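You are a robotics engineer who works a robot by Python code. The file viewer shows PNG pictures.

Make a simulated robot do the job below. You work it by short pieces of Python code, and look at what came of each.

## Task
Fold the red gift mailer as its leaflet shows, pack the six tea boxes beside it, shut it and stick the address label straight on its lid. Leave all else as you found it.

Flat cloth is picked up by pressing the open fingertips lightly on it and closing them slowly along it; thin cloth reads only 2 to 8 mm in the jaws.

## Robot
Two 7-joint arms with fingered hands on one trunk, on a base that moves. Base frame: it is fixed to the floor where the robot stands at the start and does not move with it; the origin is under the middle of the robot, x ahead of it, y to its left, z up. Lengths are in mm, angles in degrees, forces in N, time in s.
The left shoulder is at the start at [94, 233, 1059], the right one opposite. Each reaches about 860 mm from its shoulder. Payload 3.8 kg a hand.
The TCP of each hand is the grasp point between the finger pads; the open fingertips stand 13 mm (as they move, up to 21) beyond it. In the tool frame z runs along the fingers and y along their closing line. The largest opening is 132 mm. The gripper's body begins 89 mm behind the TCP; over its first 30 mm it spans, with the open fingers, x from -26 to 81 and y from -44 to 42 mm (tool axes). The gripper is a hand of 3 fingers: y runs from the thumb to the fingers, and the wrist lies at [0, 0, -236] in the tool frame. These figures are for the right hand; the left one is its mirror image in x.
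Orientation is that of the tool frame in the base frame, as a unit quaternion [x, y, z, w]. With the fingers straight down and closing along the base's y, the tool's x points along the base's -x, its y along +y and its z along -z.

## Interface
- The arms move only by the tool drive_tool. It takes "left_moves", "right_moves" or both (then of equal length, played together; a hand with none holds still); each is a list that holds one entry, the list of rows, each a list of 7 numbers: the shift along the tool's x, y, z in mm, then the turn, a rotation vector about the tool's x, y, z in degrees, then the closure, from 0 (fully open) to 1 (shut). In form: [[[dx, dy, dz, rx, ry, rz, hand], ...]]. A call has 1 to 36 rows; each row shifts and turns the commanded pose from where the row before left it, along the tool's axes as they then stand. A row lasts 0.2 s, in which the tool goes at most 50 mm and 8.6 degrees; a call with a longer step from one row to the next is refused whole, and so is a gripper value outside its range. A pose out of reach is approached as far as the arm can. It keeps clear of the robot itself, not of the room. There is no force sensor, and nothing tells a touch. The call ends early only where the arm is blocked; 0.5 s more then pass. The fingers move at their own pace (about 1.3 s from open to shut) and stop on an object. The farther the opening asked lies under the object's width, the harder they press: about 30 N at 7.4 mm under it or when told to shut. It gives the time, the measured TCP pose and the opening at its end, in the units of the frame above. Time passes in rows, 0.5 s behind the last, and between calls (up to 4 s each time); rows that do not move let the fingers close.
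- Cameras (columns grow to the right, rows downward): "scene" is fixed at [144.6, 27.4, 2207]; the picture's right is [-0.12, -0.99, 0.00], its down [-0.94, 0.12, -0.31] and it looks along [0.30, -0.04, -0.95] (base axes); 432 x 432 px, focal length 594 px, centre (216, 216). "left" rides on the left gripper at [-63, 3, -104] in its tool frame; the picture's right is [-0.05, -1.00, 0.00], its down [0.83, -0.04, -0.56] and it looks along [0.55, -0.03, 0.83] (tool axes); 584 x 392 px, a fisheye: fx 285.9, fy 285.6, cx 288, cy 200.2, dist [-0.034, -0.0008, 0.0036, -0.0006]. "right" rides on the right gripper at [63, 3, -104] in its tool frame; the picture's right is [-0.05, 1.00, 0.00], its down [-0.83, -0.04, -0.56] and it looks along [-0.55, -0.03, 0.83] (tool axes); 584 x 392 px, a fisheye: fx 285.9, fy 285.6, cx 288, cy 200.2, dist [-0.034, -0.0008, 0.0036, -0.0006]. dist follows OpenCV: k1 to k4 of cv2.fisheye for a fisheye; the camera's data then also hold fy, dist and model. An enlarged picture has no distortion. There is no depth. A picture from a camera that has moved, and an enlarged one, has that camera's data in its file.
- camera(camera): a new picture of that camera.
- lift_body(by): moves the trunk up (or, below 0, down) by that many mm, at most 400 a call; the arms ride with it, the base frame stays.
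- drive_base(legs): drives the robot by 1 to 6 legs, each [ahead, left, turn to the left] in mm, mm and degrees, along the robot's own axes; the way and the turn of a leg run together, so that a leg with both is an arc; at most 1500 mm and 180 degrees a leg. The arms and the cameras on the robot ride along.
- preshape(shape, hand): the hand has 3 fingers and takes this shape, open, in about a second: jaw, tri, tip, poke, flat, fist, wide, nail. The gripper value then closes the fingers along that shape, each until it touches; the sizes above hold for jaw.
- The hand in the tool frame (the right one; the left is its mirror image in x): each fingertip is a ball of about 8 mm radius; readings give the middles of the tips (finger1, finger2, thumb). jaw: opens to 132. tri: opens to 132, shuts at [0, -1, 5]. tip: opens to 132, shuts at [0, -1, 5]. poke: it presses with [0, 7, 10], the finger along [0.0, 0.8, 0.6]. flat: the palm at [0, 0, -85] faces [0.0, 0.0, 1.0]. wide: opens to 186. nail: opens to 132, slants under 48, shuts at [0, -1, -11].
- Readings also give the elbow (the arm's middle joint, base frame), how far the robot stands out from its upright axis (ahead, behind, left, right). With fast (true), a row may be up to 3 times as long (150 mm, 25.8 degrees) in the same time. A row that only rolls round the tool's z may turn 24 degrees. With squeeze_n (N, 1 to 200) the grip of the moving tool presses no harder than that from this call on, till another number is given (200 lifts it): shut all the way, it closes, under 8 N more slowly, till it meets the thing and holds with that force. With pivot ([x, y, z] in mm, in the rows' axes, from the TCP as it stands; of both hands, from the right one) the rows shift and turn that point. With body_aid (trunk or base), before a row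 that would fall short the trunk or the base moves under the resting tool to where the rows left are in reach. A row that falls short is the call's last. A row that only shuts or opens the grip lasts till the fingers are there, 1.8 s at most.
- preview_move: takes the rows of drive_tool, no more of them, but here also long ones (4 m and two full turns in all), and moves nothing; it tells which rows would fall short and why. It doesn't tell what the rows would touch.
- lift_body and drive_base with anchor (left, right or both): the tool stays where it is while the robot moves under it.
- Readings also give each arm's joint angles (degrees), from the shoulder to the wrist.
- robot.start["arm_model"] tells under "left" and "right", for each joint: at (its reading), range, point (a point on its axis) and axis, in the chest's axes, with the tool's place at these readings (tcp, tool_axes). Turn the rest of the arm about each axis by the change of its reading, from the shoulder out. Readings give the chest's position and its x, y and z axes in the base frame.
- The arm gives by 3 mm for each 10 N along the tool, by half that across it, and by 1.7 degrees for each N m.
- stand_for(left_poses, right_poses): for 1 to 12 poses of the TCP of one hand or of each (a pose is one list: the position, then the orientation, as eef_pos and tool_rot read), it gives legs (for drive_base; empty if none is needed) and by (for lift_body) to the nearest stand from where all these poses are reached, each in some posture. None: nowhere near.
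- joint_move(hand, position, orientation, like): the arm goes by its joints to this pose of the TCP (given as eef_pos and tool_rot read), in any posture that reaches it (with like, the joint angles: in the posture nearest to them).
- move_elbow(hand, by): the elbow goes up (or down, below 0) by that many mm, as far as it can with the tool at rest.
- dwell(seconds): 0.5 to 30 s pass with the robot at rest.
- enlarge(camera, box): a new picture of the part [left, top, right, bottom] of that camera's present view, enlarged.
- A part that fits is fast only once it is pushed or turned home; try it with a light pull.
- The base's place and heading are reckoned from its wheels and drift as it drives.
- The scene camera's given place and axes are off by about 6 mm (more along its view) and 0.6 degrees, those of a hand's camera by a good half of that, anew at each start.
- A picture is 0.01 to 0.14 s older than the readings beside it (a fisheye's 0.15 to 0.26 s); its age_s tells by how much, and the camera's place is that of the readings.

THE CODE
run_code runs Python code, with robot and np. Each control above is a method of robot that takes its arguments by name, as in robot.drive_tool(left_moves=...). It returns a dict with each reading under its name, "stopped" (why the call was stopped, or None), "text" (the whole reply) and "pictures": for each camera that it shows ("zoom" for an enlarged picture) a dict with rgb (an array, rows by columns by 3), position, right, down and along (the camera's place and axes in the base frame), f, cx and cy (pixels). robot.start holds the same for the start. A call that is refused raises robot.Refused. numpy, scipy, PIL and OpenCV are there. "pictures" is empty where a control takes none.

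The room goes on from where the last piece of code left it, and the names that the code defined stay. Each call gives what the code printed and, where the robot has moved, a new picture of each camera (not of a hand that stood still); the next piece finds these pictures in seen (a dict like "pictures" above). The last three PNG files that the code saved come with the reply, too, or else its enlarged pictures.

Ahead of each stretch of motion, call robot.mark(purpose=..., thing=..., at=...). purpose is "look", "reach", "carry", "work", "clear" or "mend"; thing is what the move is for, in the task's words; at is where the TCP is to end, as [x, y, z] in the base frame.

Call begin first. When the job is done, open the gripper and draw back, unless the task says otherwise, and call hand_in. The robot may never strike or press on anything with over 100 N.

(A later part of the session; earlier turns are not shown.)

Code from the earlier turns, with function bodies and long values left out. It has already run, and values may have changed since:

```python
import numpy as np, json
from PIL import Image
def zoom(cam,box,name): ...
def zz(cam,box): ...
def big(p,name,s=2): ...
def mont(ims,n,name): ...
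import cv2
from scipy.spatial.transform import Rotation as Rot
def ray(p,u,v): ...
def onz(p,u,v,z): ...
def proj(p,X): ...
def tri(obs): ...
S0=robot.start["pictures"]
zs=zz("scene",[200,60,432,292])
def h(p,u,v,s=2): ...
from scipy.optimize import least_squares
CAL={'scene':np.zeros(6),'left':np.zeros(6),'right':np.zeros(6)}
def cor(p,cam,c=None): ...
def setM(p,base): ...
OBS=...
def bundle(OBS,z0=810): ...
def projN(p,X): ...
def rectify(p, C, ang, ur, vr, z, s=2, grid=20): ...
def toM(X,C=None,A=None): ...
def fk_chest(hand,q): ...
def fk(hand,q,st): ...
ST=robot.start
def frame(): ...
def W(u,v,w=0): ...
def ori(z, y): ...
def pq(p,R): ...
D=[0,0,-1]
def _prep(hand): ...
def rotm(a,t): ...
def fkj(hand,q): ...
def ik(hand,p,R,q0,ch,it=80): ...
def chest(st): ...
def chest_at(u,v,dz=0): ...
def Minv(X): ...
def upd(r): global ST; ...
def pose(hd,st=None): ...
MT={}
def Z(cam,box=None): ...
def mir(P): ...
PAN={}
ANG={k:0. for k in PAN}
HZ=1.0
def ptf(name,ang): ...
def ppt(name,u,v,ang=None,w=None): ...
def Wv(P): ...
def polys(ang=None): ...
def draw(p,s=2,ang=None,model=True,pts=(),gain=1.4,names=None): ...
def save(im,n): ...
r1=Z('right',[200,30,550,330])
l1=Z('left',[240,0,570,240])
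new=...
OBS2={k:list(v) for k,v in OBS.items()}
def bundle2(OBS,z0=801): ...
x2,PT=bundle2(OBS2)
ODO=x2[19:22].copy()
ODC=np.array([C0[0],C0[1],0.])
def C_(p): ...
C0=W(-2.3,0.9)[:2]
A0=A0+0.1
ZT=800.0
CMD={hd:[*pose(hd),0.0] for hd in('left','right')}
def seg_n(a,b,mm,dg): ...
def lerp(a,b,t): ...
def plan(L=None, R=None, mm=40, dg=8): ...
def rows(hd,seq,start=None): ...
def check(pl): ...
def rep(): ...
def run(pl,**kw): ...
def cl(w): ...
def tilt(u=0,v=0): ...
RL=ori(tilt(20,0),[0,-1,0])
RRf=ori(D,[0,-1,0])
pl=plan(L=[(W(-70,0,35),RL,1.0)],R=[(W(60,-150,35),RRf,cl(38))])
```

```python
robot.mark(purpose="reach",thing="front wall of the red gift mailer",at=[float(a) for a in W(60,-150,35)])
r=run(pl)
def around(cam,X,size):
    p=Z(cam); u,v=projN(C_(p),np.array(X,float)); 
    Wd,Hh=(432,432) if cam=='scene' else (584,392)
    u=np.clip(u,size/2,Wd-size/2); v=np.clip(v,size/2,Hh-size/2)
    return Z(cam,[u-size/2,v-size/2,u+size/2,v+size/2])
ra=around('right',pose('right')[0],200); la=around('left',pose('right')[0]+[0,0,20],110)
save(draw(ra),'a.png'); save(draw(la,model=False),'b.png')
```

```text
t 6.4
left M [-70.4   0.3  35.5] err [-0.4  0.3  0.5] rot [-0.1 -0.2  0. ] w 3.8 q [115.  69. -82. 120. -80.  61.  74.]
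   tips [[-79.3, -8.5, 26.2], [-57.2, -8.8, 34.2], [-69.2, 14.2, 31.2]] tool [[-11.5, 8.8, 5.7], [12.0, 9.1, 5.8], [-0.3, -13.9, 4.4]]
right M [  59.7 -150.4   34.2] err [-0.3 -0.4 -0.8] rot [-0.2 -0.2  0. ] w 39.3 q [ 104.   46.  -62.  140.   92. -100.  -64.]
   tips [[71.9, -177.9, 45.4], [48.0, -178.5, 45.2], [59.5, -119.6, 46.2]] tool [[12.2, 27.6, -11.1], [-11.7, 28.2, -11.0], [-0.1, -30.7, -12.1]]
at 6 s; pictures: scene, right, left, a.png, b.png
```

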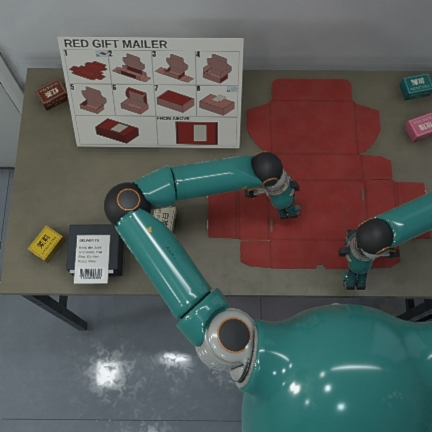

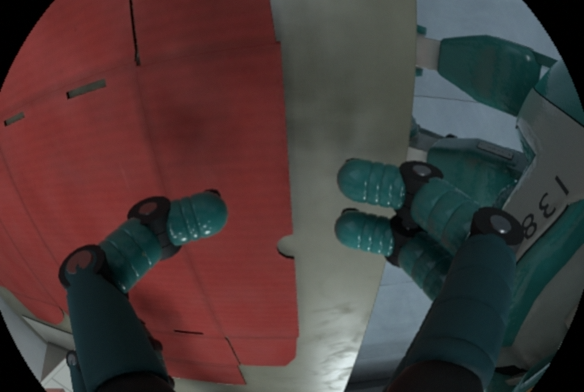

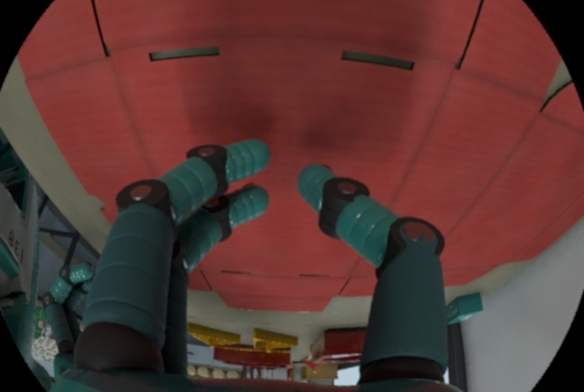

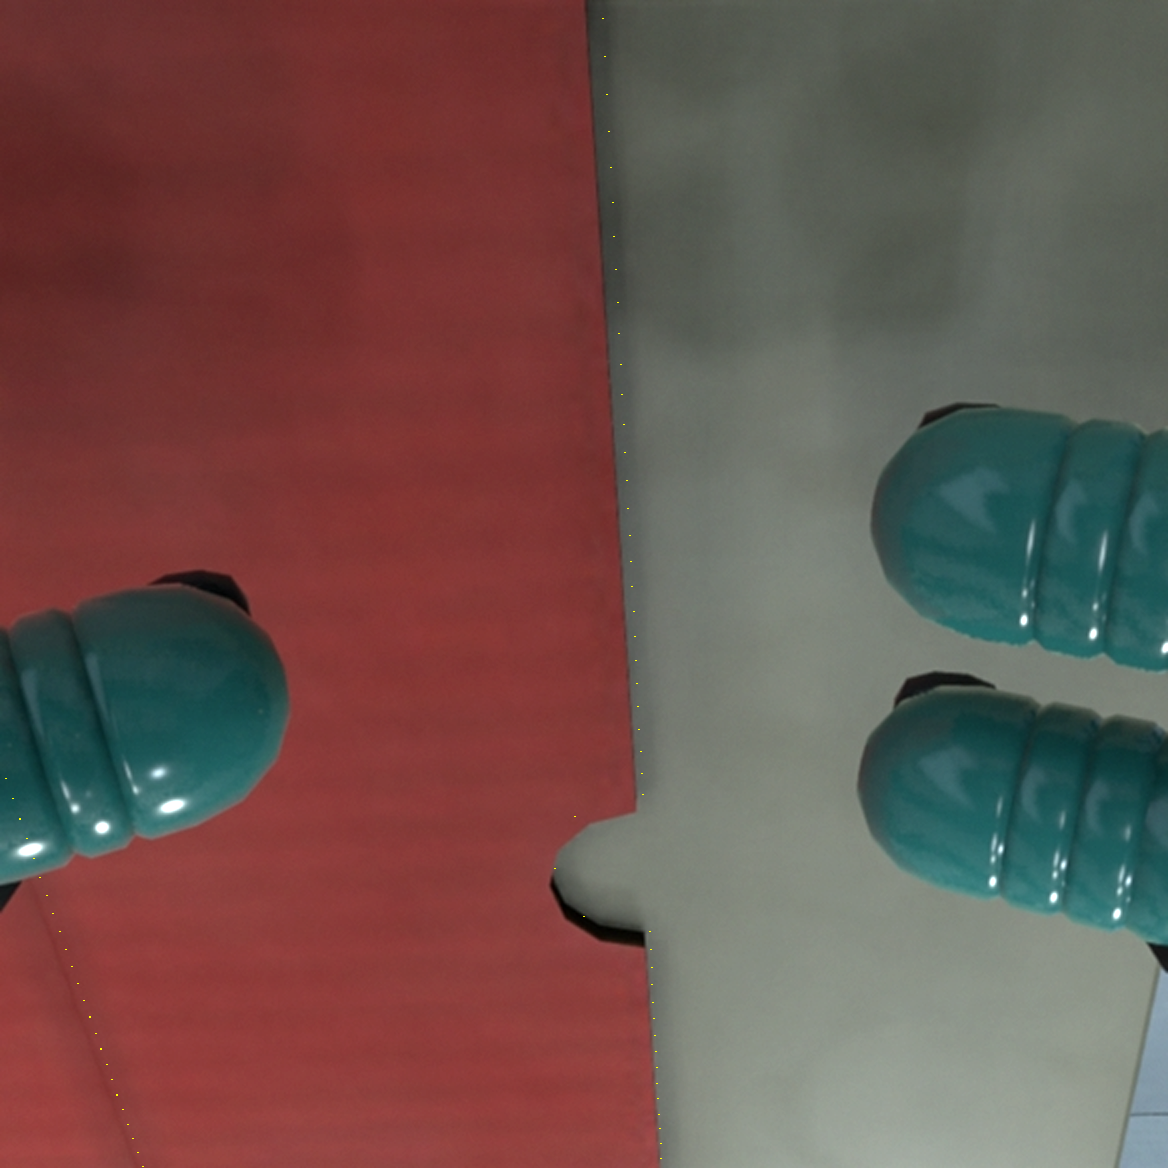

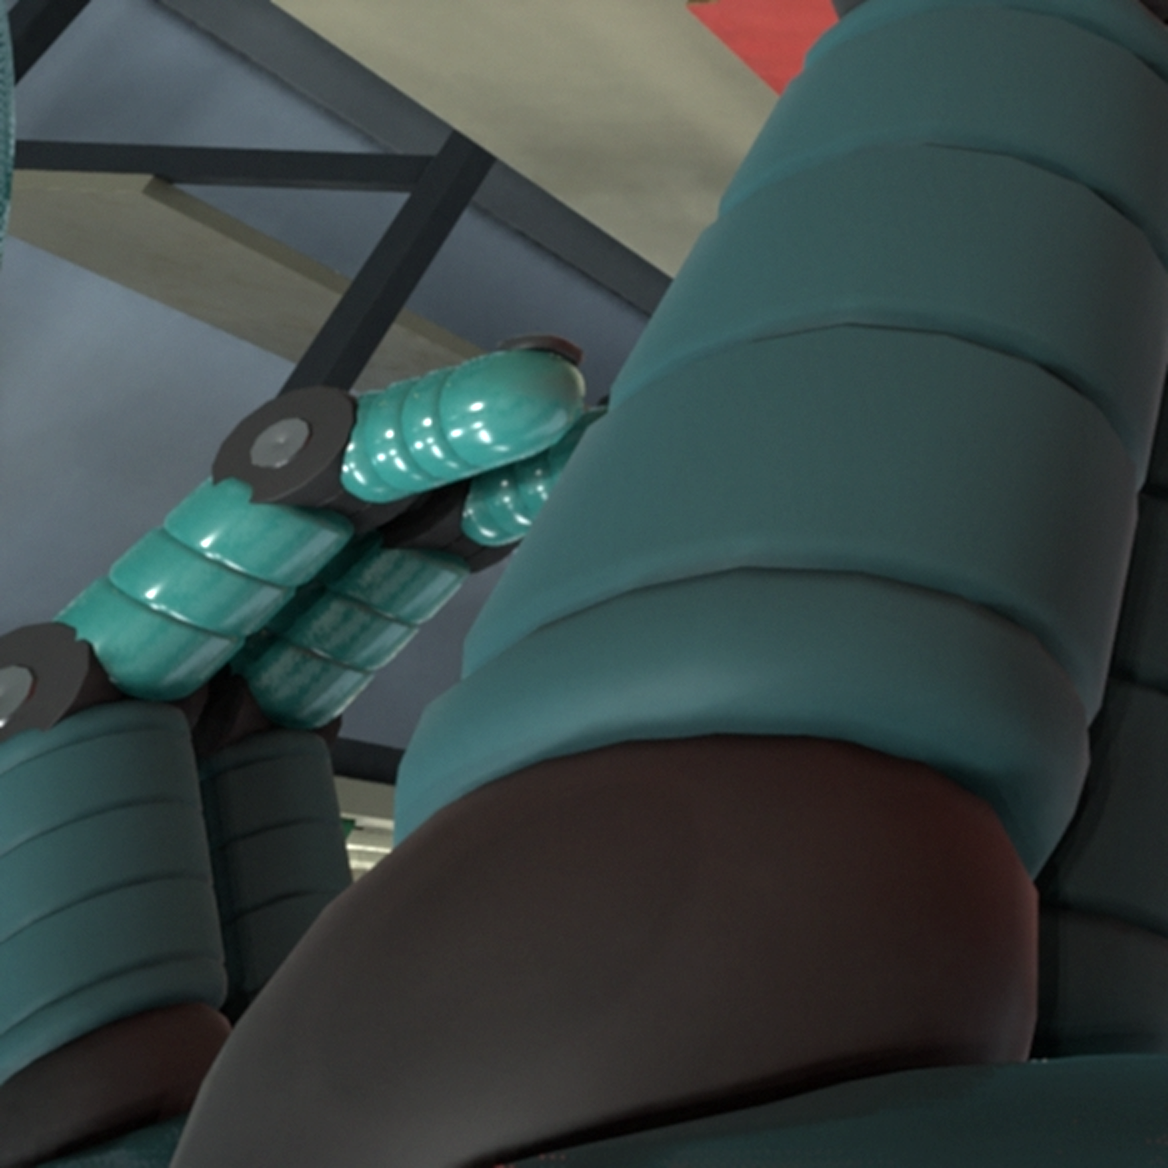

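```python
def onplane(p,u,v,P0,n):
    o,d=ray(p,u,v); return o+d*((np.array(P0)-o)@n)/(d@n)
pr,Rr_=pose('right'); 
def tool(hd,X): p,R=pose(hd); return R.T@(X-p)
for nm,(u,v,xo) in {'ball':(532,398,-11.7),'nail front top':(580,362,-11.7),'nail front bot':(580,348,-11.7),'nail rear':(498,345,-11.7),'nail mid':(545,336,-11.7),'dip':(282,443,-21),'pip':(2,697,-22)}.items():
    X=onplane(*h(C_(la),u,v),pr+Rr_[:,0]*xo,Rr_[:,0]); print(nm,tool('right',X).round(1))
rf=Z('right'); 
for nm,(u,v,xo) in {'f1 ball':(356,178,12.2),'f1 dip':(421,171,21),'f1 pip':(501,225,22),'th ball':(209,212,0),'th dip':(148,208,9),'th pip':(80,263,10)}.items():
    X=onplane(C_(rf),u,v,pr+Rr_[:,0]*xo,Rr_[:,0]); print(nm,tool('right',X).round(1))
lf=Z('left'); pl_,Rl_=pose('left')
for nm,(u,v,xo) in {'f1 ball':(253,155,-11.5),'f1 dip':(207,152,-21),'f1 pip':(140,194,-22),'th ball':(314,181,0),'th dip':(345,187,-9),'th pip':(420,234,-10)}.items():
    X=onplane(C_(lf),u,v,pl_+Rl_[:,0]*xo,Rl_[:,0]); print('L',nm,tool('left',X).round(1))
lb=Z('left',[40,255,110,325]); save(draw(lb,model=False),'a.png')
lc=Z('left',[330,20,430,100]); save(draw(lc),'b.png')
rc=Z('right',[255,215,315,275]); save(draw(rc,s=1,model=False),'c.png')
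```

```text
ball [-11.7  25.3 -13.9]
nail front top [-11.7  21.4  -8.5]
nail front bot [-11.7  22.5  -6.4]
nail rear [-11.7  34.1  -6.4]
nail mid [-11.7  28.3  -4.8]
dip [-21.   46.5 -23.8]
pip [-22.   58.9 -54.7]
f1 ball [ 12.2  27.3 -10.9]
f1 dip [ 21.   47.2 -22.5]
f1 pip [ 22.   60.2 -54.3]
th ball [  0.  -29.8 -11.8]
th dip [  9.  -51.1 -20.6]
th pip [ 10.  -65.5 -52.5]
L f1 ball [-11.5  12.4   6.6]
L f1 dip [-21.   27.7 -12.2]
L f1 pip [-22.   40.8 -43.7]
L th ball [ -0.  -15.5   6.3]
L th dip [ -9.  -25.3 -12.8]
L th pip [-10.  -46.3 -41.8]
at 6 s; pictures: a.png, b.png, c.png
```

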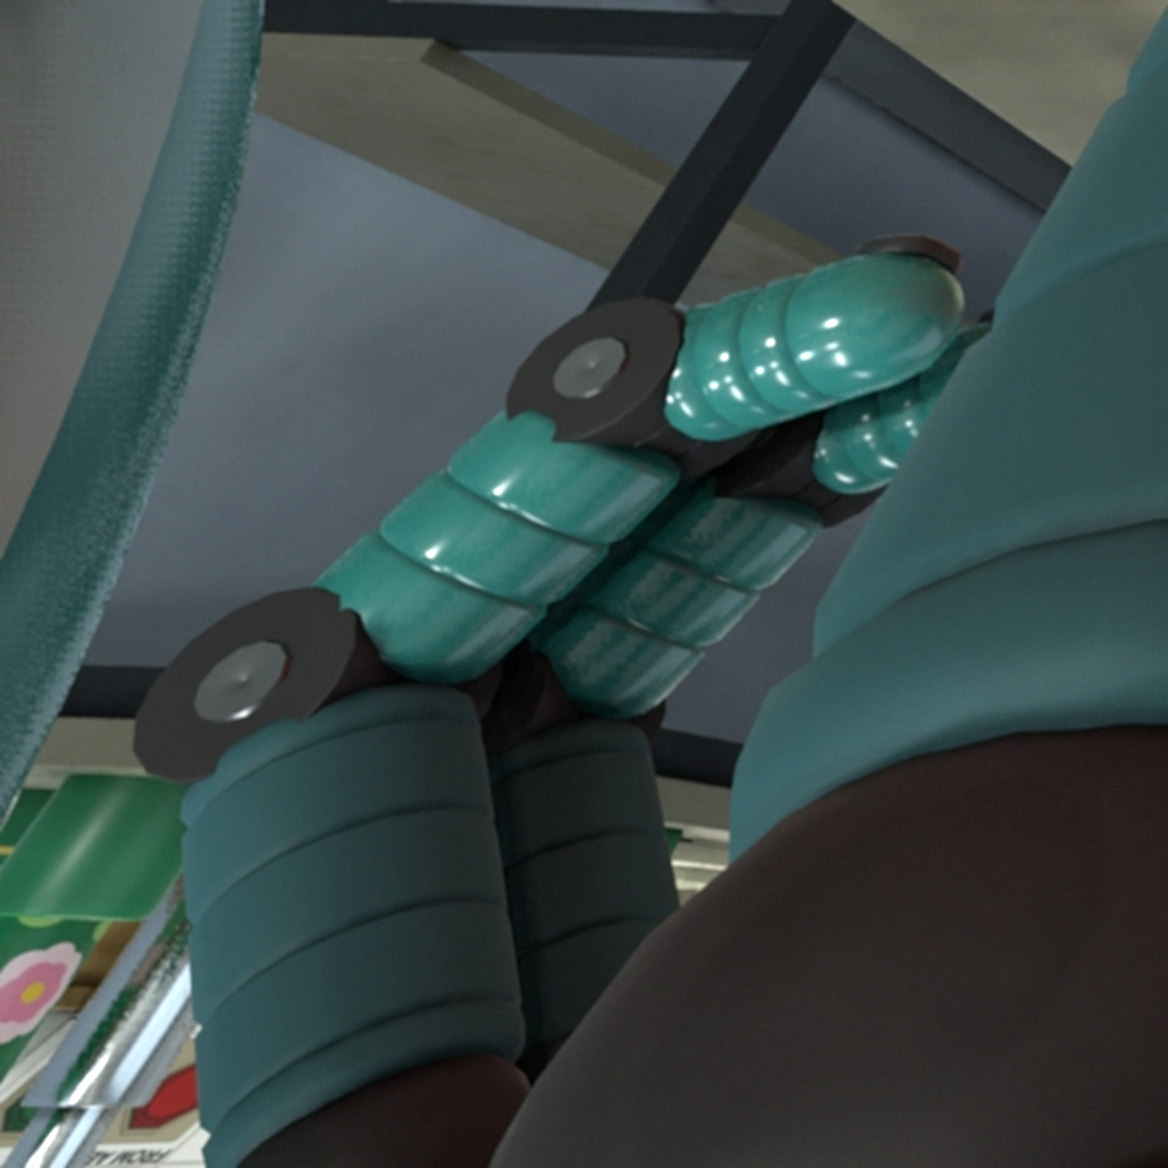

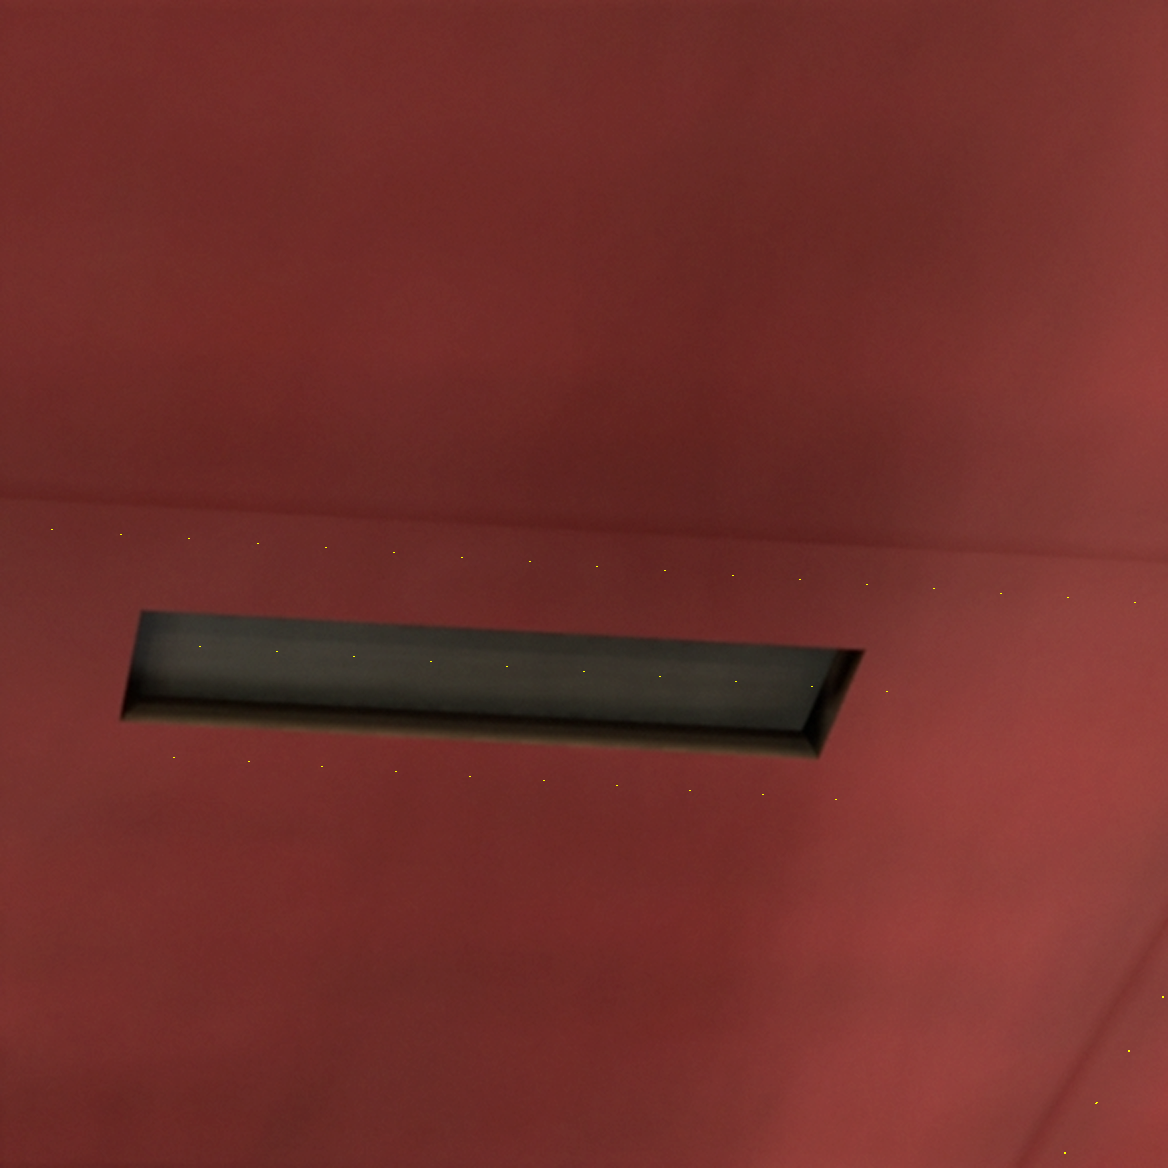

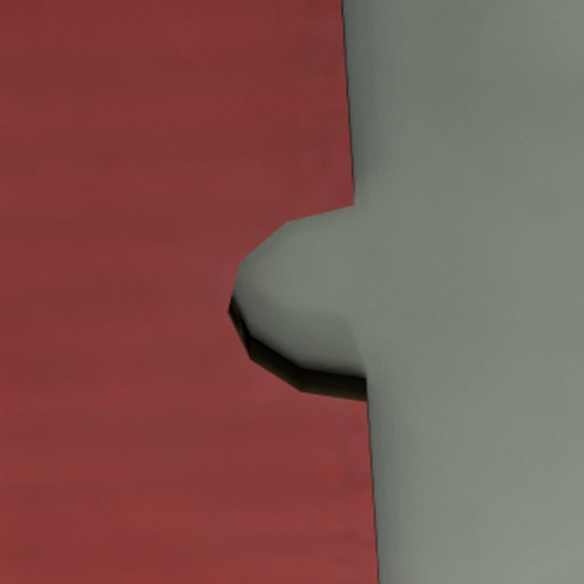

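```python
RRf=ori(tilt(0,6),[0,-1,0])
robot.mark(purpose="reach",thing="front wall of the red gift mailer",at=[float(a) for a in W(60,-142,0)])
pl=plan(L=[(W(-70,0,24),RL,1.0),(W(-70,0,17),RL,1.0,4)],R=[(W(60,-142,7),RRf,cl(38),15),(W(60,-142,-0.5),RRf,cl(38),4)])
r=run(pl)
la=around('left',W(60,-165,10),80); save(draw(la,model=False),'a.png')
ra=around('right',W(60,-160,5),120); save(draw(ra),'b.png')
```

```text
t 7.6
left M [-70.    0.2  19.2] err [-0.   0.2  2.2] rot [-0.1 -0.2 -0.2] w 0.1 q [115.  68. -85. 120. -81.  59.  74.]
   tips [[-80.9, 0.6, 13.1], [-58.2, 0.8, 21.4], [-69.4, 1.7, 18.9]] tool [[-12.3, -0.4, 2.0], [11.9, -0.7, 2.0], [0.5, -1.5, 0.5]]
right M [  59.  -143.8    0.4] err [-1.  -1.8  0.9] rot [ 0.  -0.1 -0.1] w 39.2 q [102.  44. -69. 142.  79. -99. -62.]
   tips [[70.5, -172.5, 8.2], [46.6, -171.6, 8.3], [59.1, -116.9, 15.0]] tool [[11.6, 27.7, -10.7], [-12.3, 26.8, -10.8], [0.1, -28.3, -11.7]]
at 8 s; pictures: scene, right, left, a.png, b.png
```

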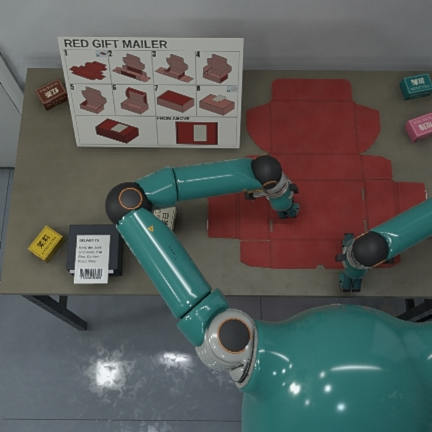

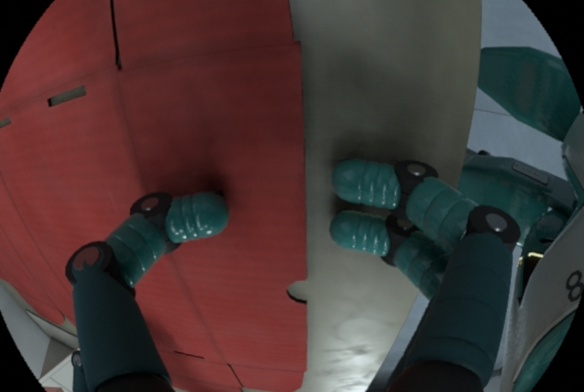

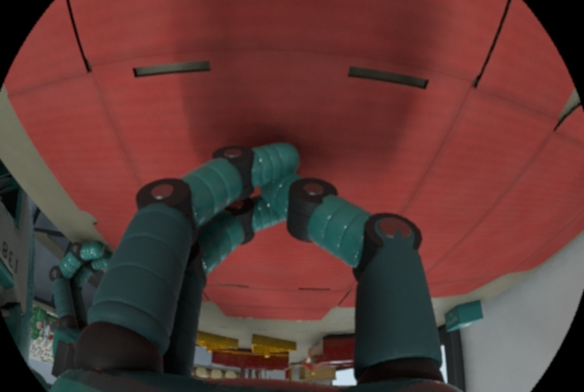

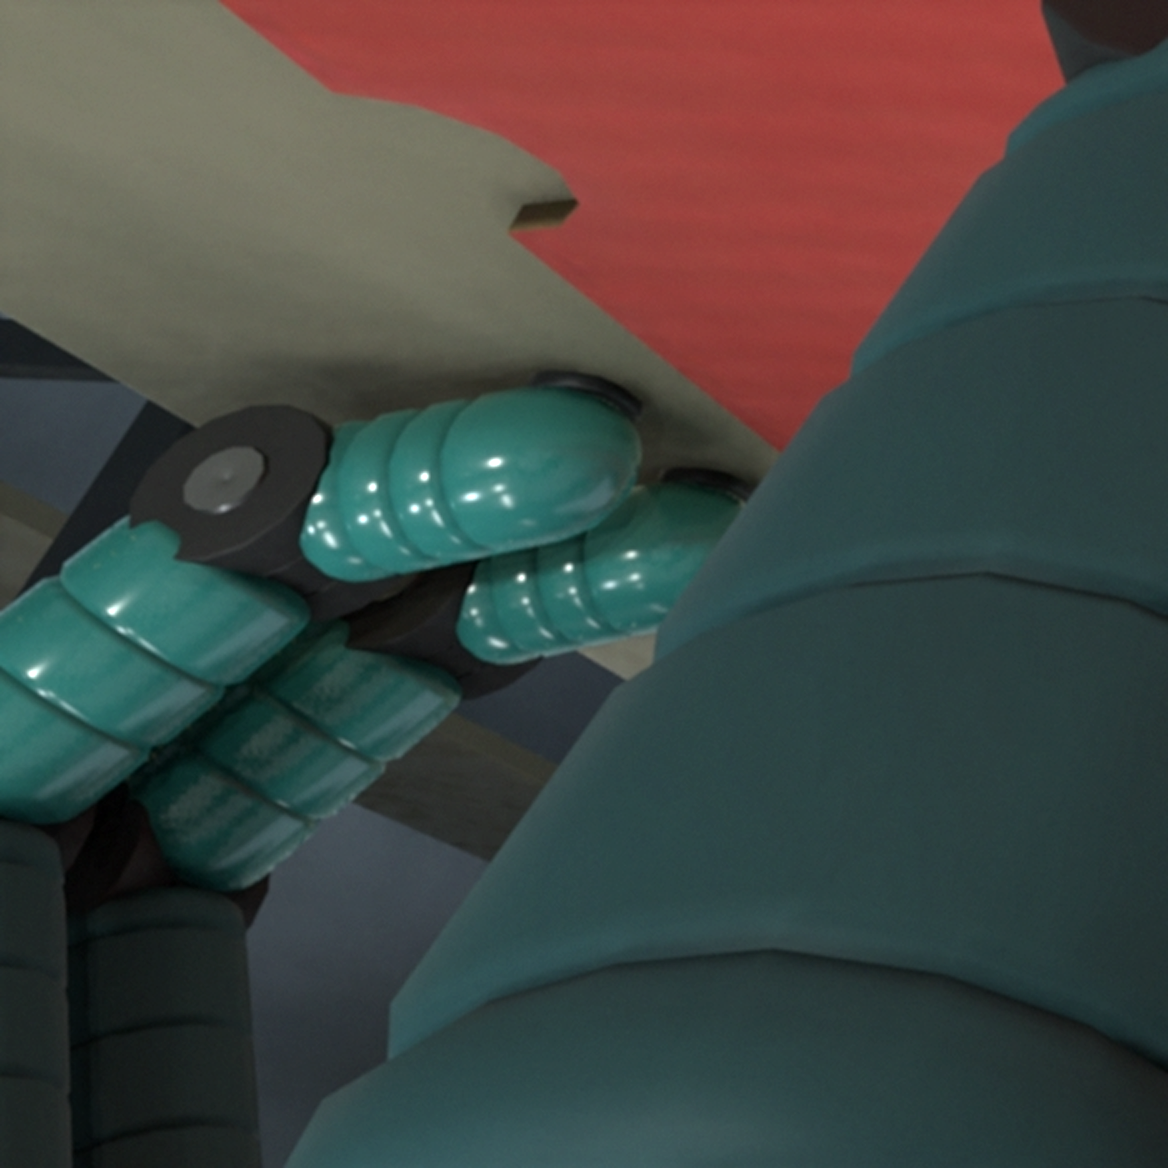

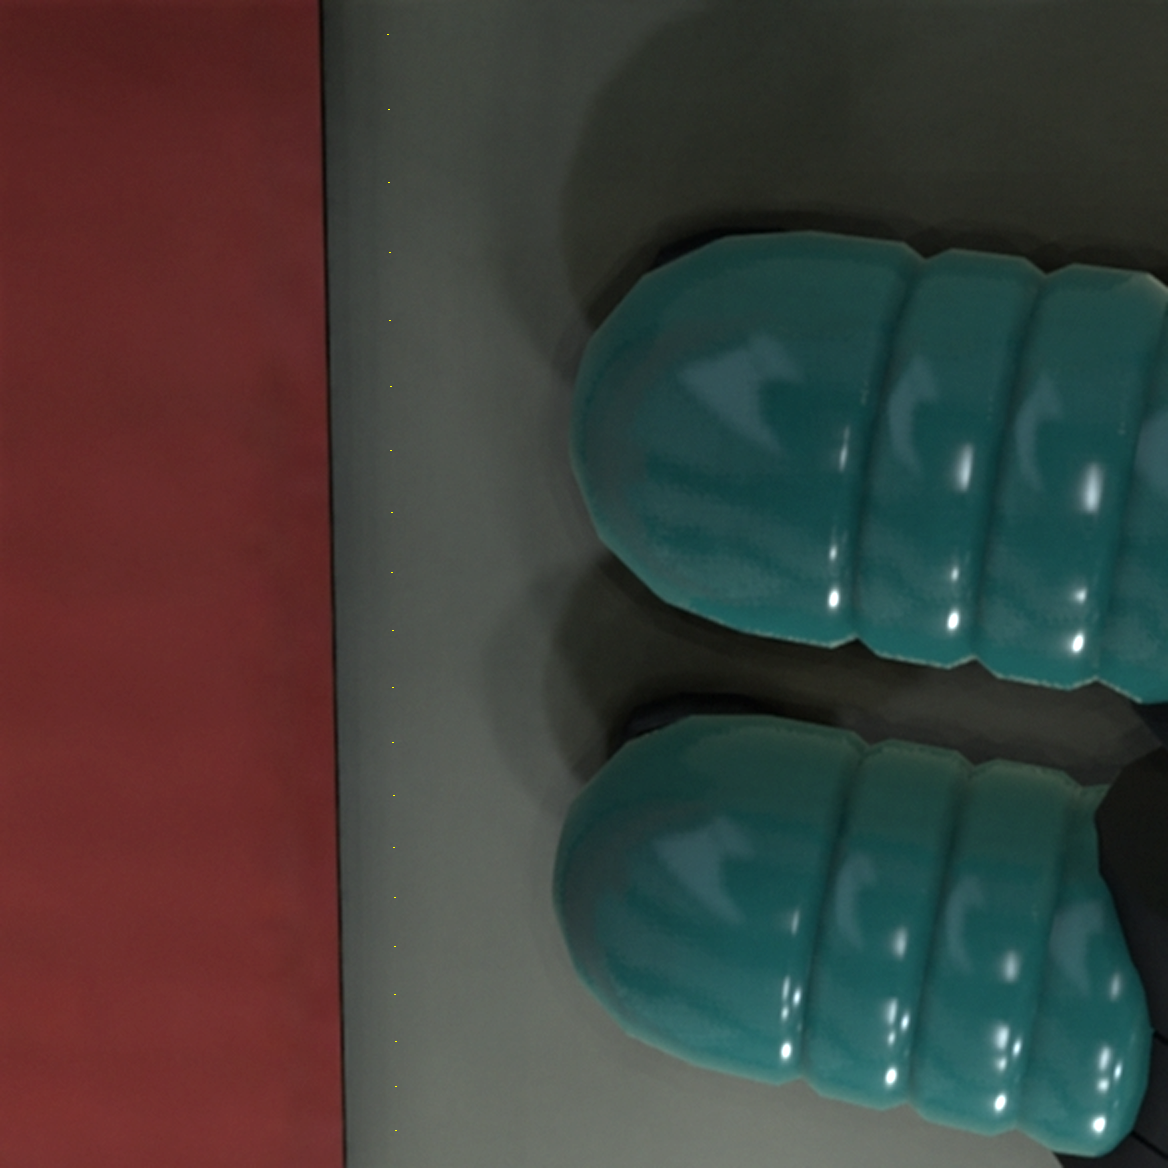

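```python
robot.mark(purpose="work",thing="front wall of the red gift mailer",at=[float(a) for a in W(60,-124,-2)])
pl=plan(R=[(W(60,-136,-2),RRf,None,6),(W(60,-124,-2),RRf,None,4)])
r=run(pl)
la=around('left',W(60,-155,10),80); save(draw(la,model=False),'a.png')
ra=around('right',W(60,-150,5),140); save(draw(ra),'b.png')
```

```text
t 9.1
left M [-70.2   0.5  18.9] err [-0.2  0.5  1.9] rot [-0.  -0.2 -0.2] w 0.1 q [115.  68. -85. 120. -81.  59.  74.]
   tips [[-80.6, 2.1, 12.4], [-58.4, 1.1, 21.1], [-69.6, 1.9, 18.6]] tool [[-12.0, -1.6, 2.5], [11.9, -0.7, 2.0], [0.5, -1.5, 0.5]]
right M [  58.6 -127.4   -0.3] err [-1.4 -3.4  1.7] rot [-0.3  0.   0.3] w 39.6 q [102.  46. -68. 140.  80. -98. -66.]
   tips [[70.9, -156.6, 7.7], [46.3, -156.2, 8.1], [58.6, -100.4, 14.1]] tool [[12.1, 28.3, -10.9], [-12.5, 27.7, -11.2], [0.1, -28.3, -11.7]]
at 9 s; pictures: scene, right, a.png, b.png
```

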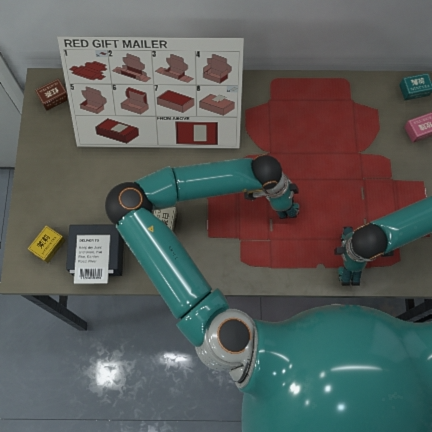

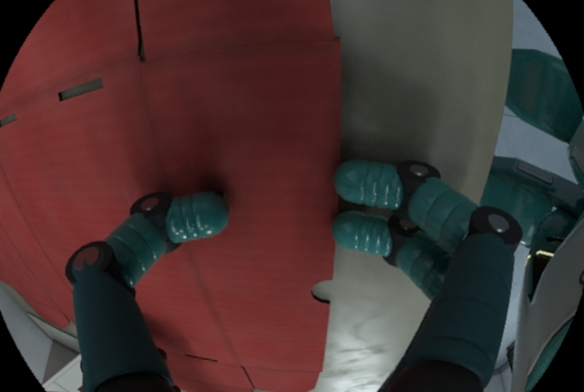

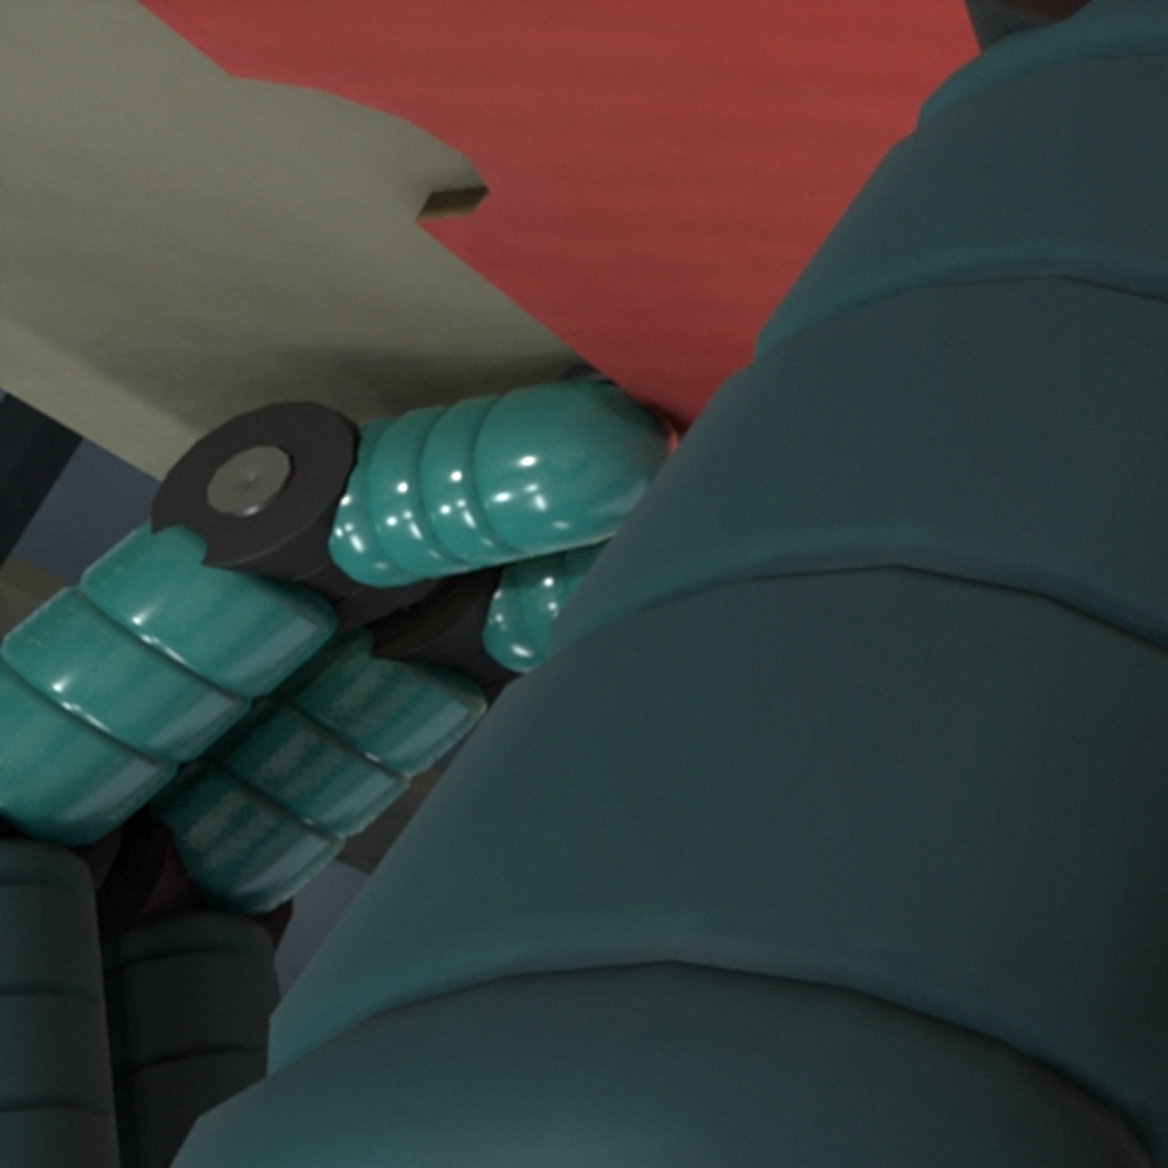

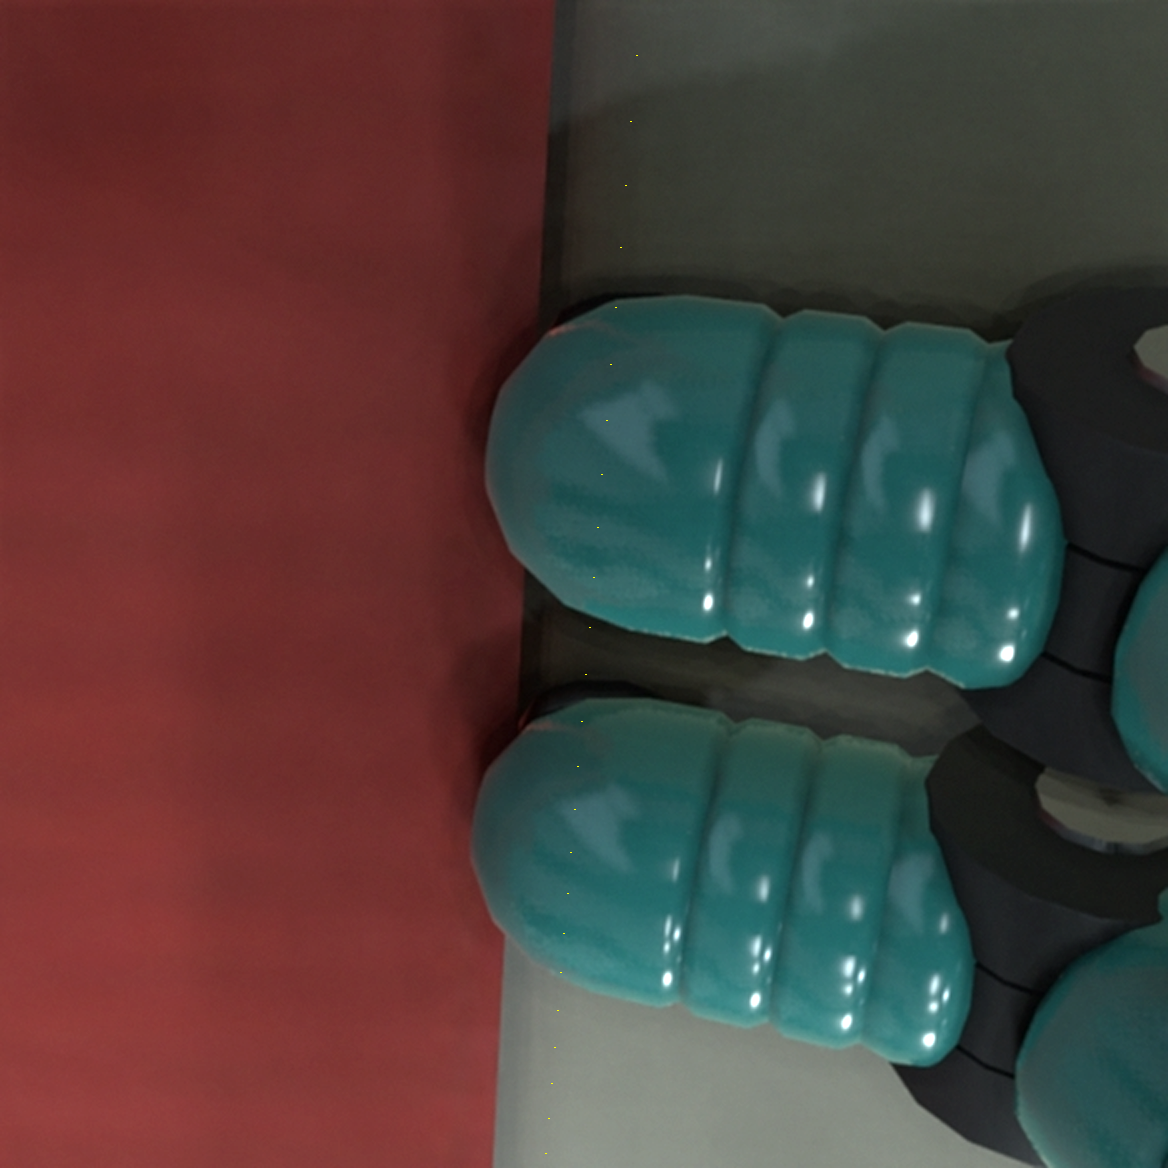

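```python
lf2=Z('left'); save(draw(lf2),'a.png')
sA=Z('scene',[200,60,432,292]); 
i1=rectify(C_(sA),C0,A0,(-300,300),(-230,380),802,s=2); i0=rectify(C_(zs),C0,A0,(-300,300),(-230,380),802,s=2)
d=np.stack([i0[...,0]-0.0,i1[...,0],i1[...,0]],-1); g0=(i0[...,0].astype(float)-i0[...,1]); g1=(i1[...,0].astype(float)-i1[...,1])
save(np.clip(np.stack([g0,g1,g1],-1)*1.8,0,255).astype(np.uint8),'b.png')
```

```text
at 9 s; pictures: a.png, b.png
```

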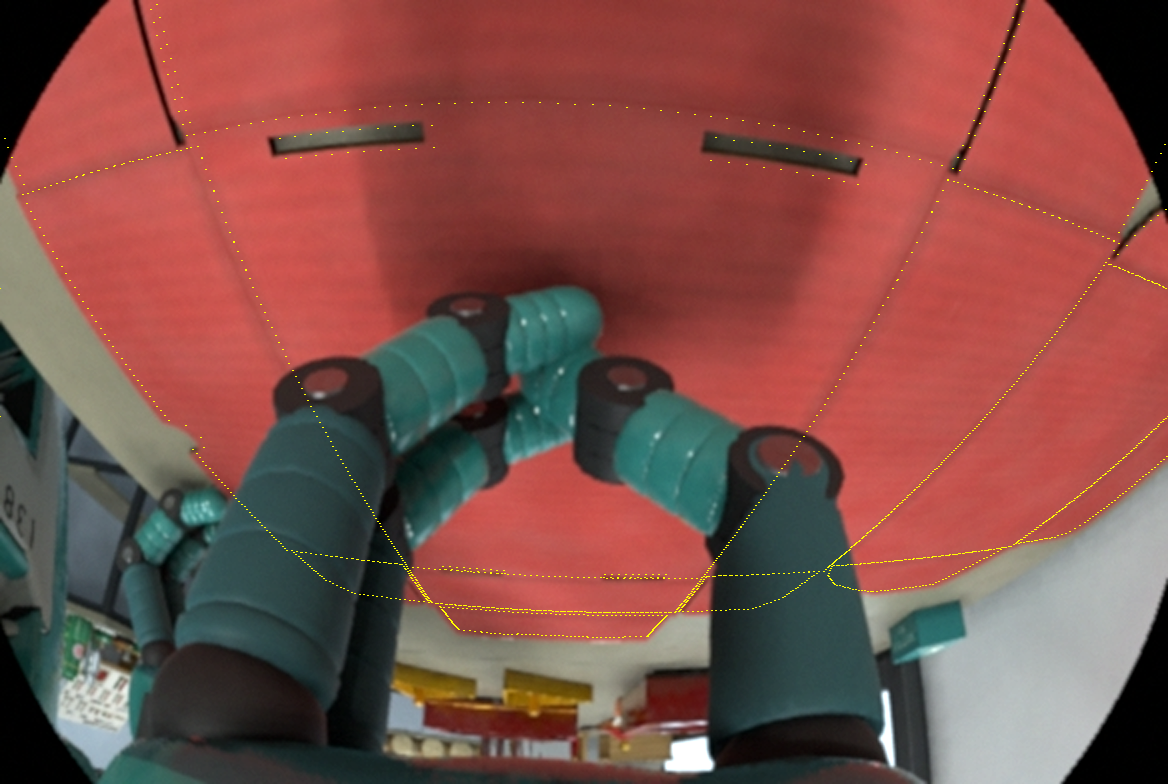

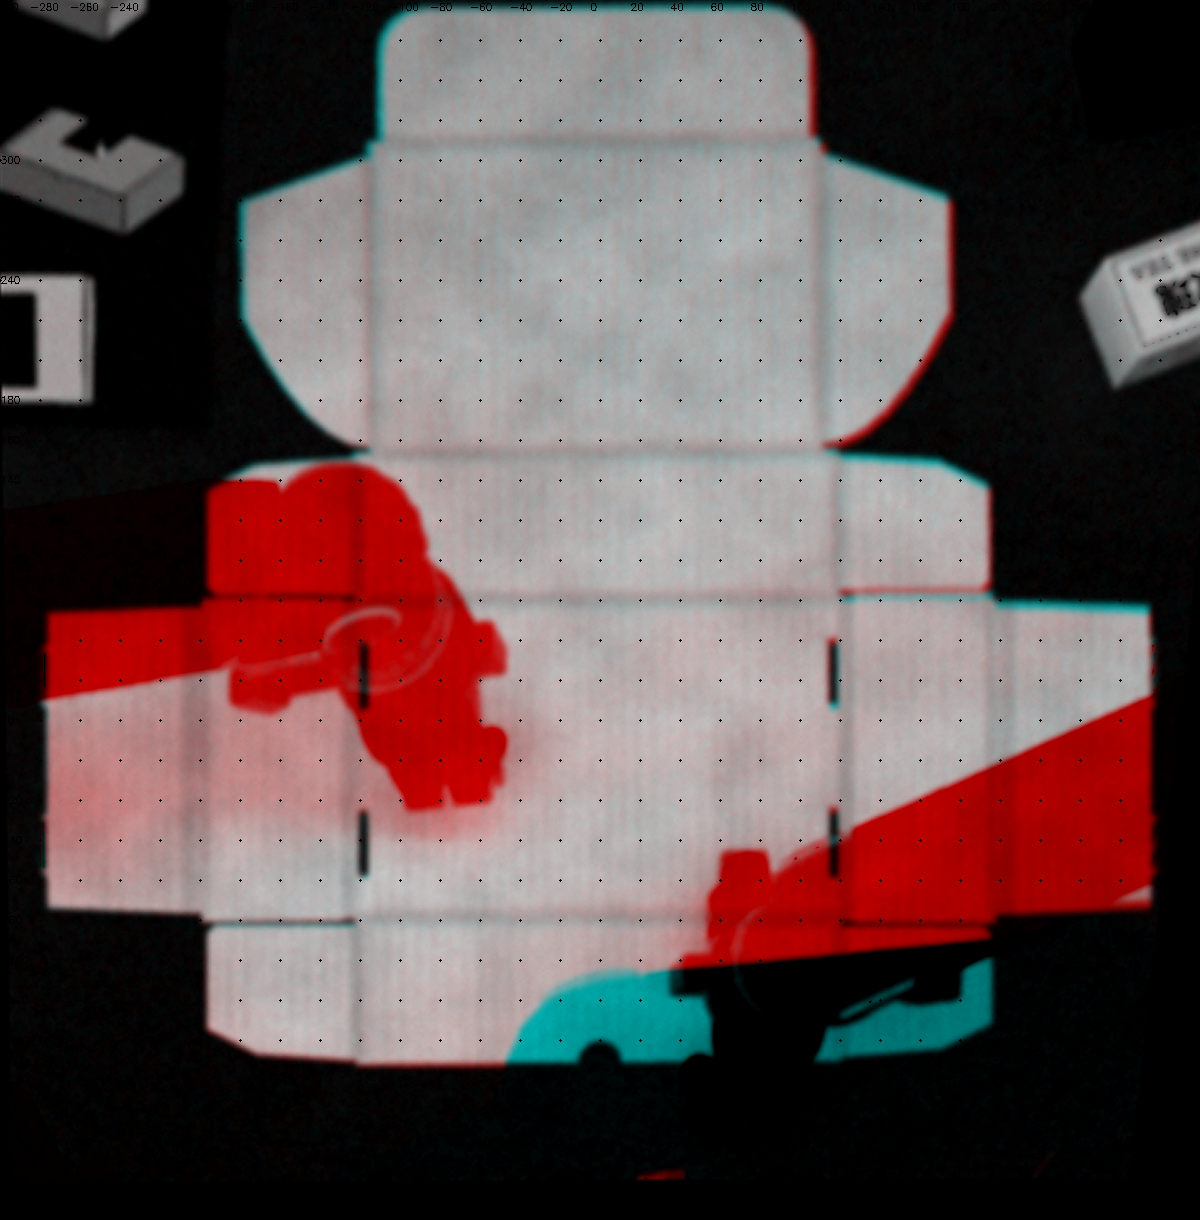

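```python
robot.mark(purpose="work",thing="front wall of the red gift mailer",at=[float(a) for a in W(60,-122.5,10)])
pl=plan(R=[(W(60,-123.5,4),RRf,None,3),(W(60,-122.5,10),RRf,None,3)])
r=run(pl)
la=around('left',W(50,-155,15),80); save(draw(la,model=False),'a.png')
ra=around('right',W(60,-150,15),140); save(draw(ra),'b.png')
```

```text
t 10.6
left M [-69.9   1.4  18.9] err [0.1 1.4 1.9] rot [ 0.1 -0.4 -0.2] w 0.1 q [115.  68. -85. 120. -81.  59.  74.]
   tips [[-80.2, 3.1, 12.4], [-58.0, 2.1, 21.2], [-69.2, 2.9, 18.6]] tool [[-12.0, -1.6, 2.5], [11.9, -0.7, 2.0], [0.5, -1.5, 0.5]]
right M [  58.9 -123.4    9. ] err [-1.1 -0.9 -1. ] rot [ 0.1 -0.   0.1] w 36.9 q [103.  46. -67. 140.  81. -99. -66.]
   tips [[71.1, -151.1, 17.4], [47.2, -150.9, 17.1], [59.0, -96.5, 23.6]] tool [[12.1, 26.7, -11.3], [-11.8, 26.5, -11.0], [0.1, -28.3, -11.7]]
at 11 s; pictures: scene, right, a.png, b.png
```

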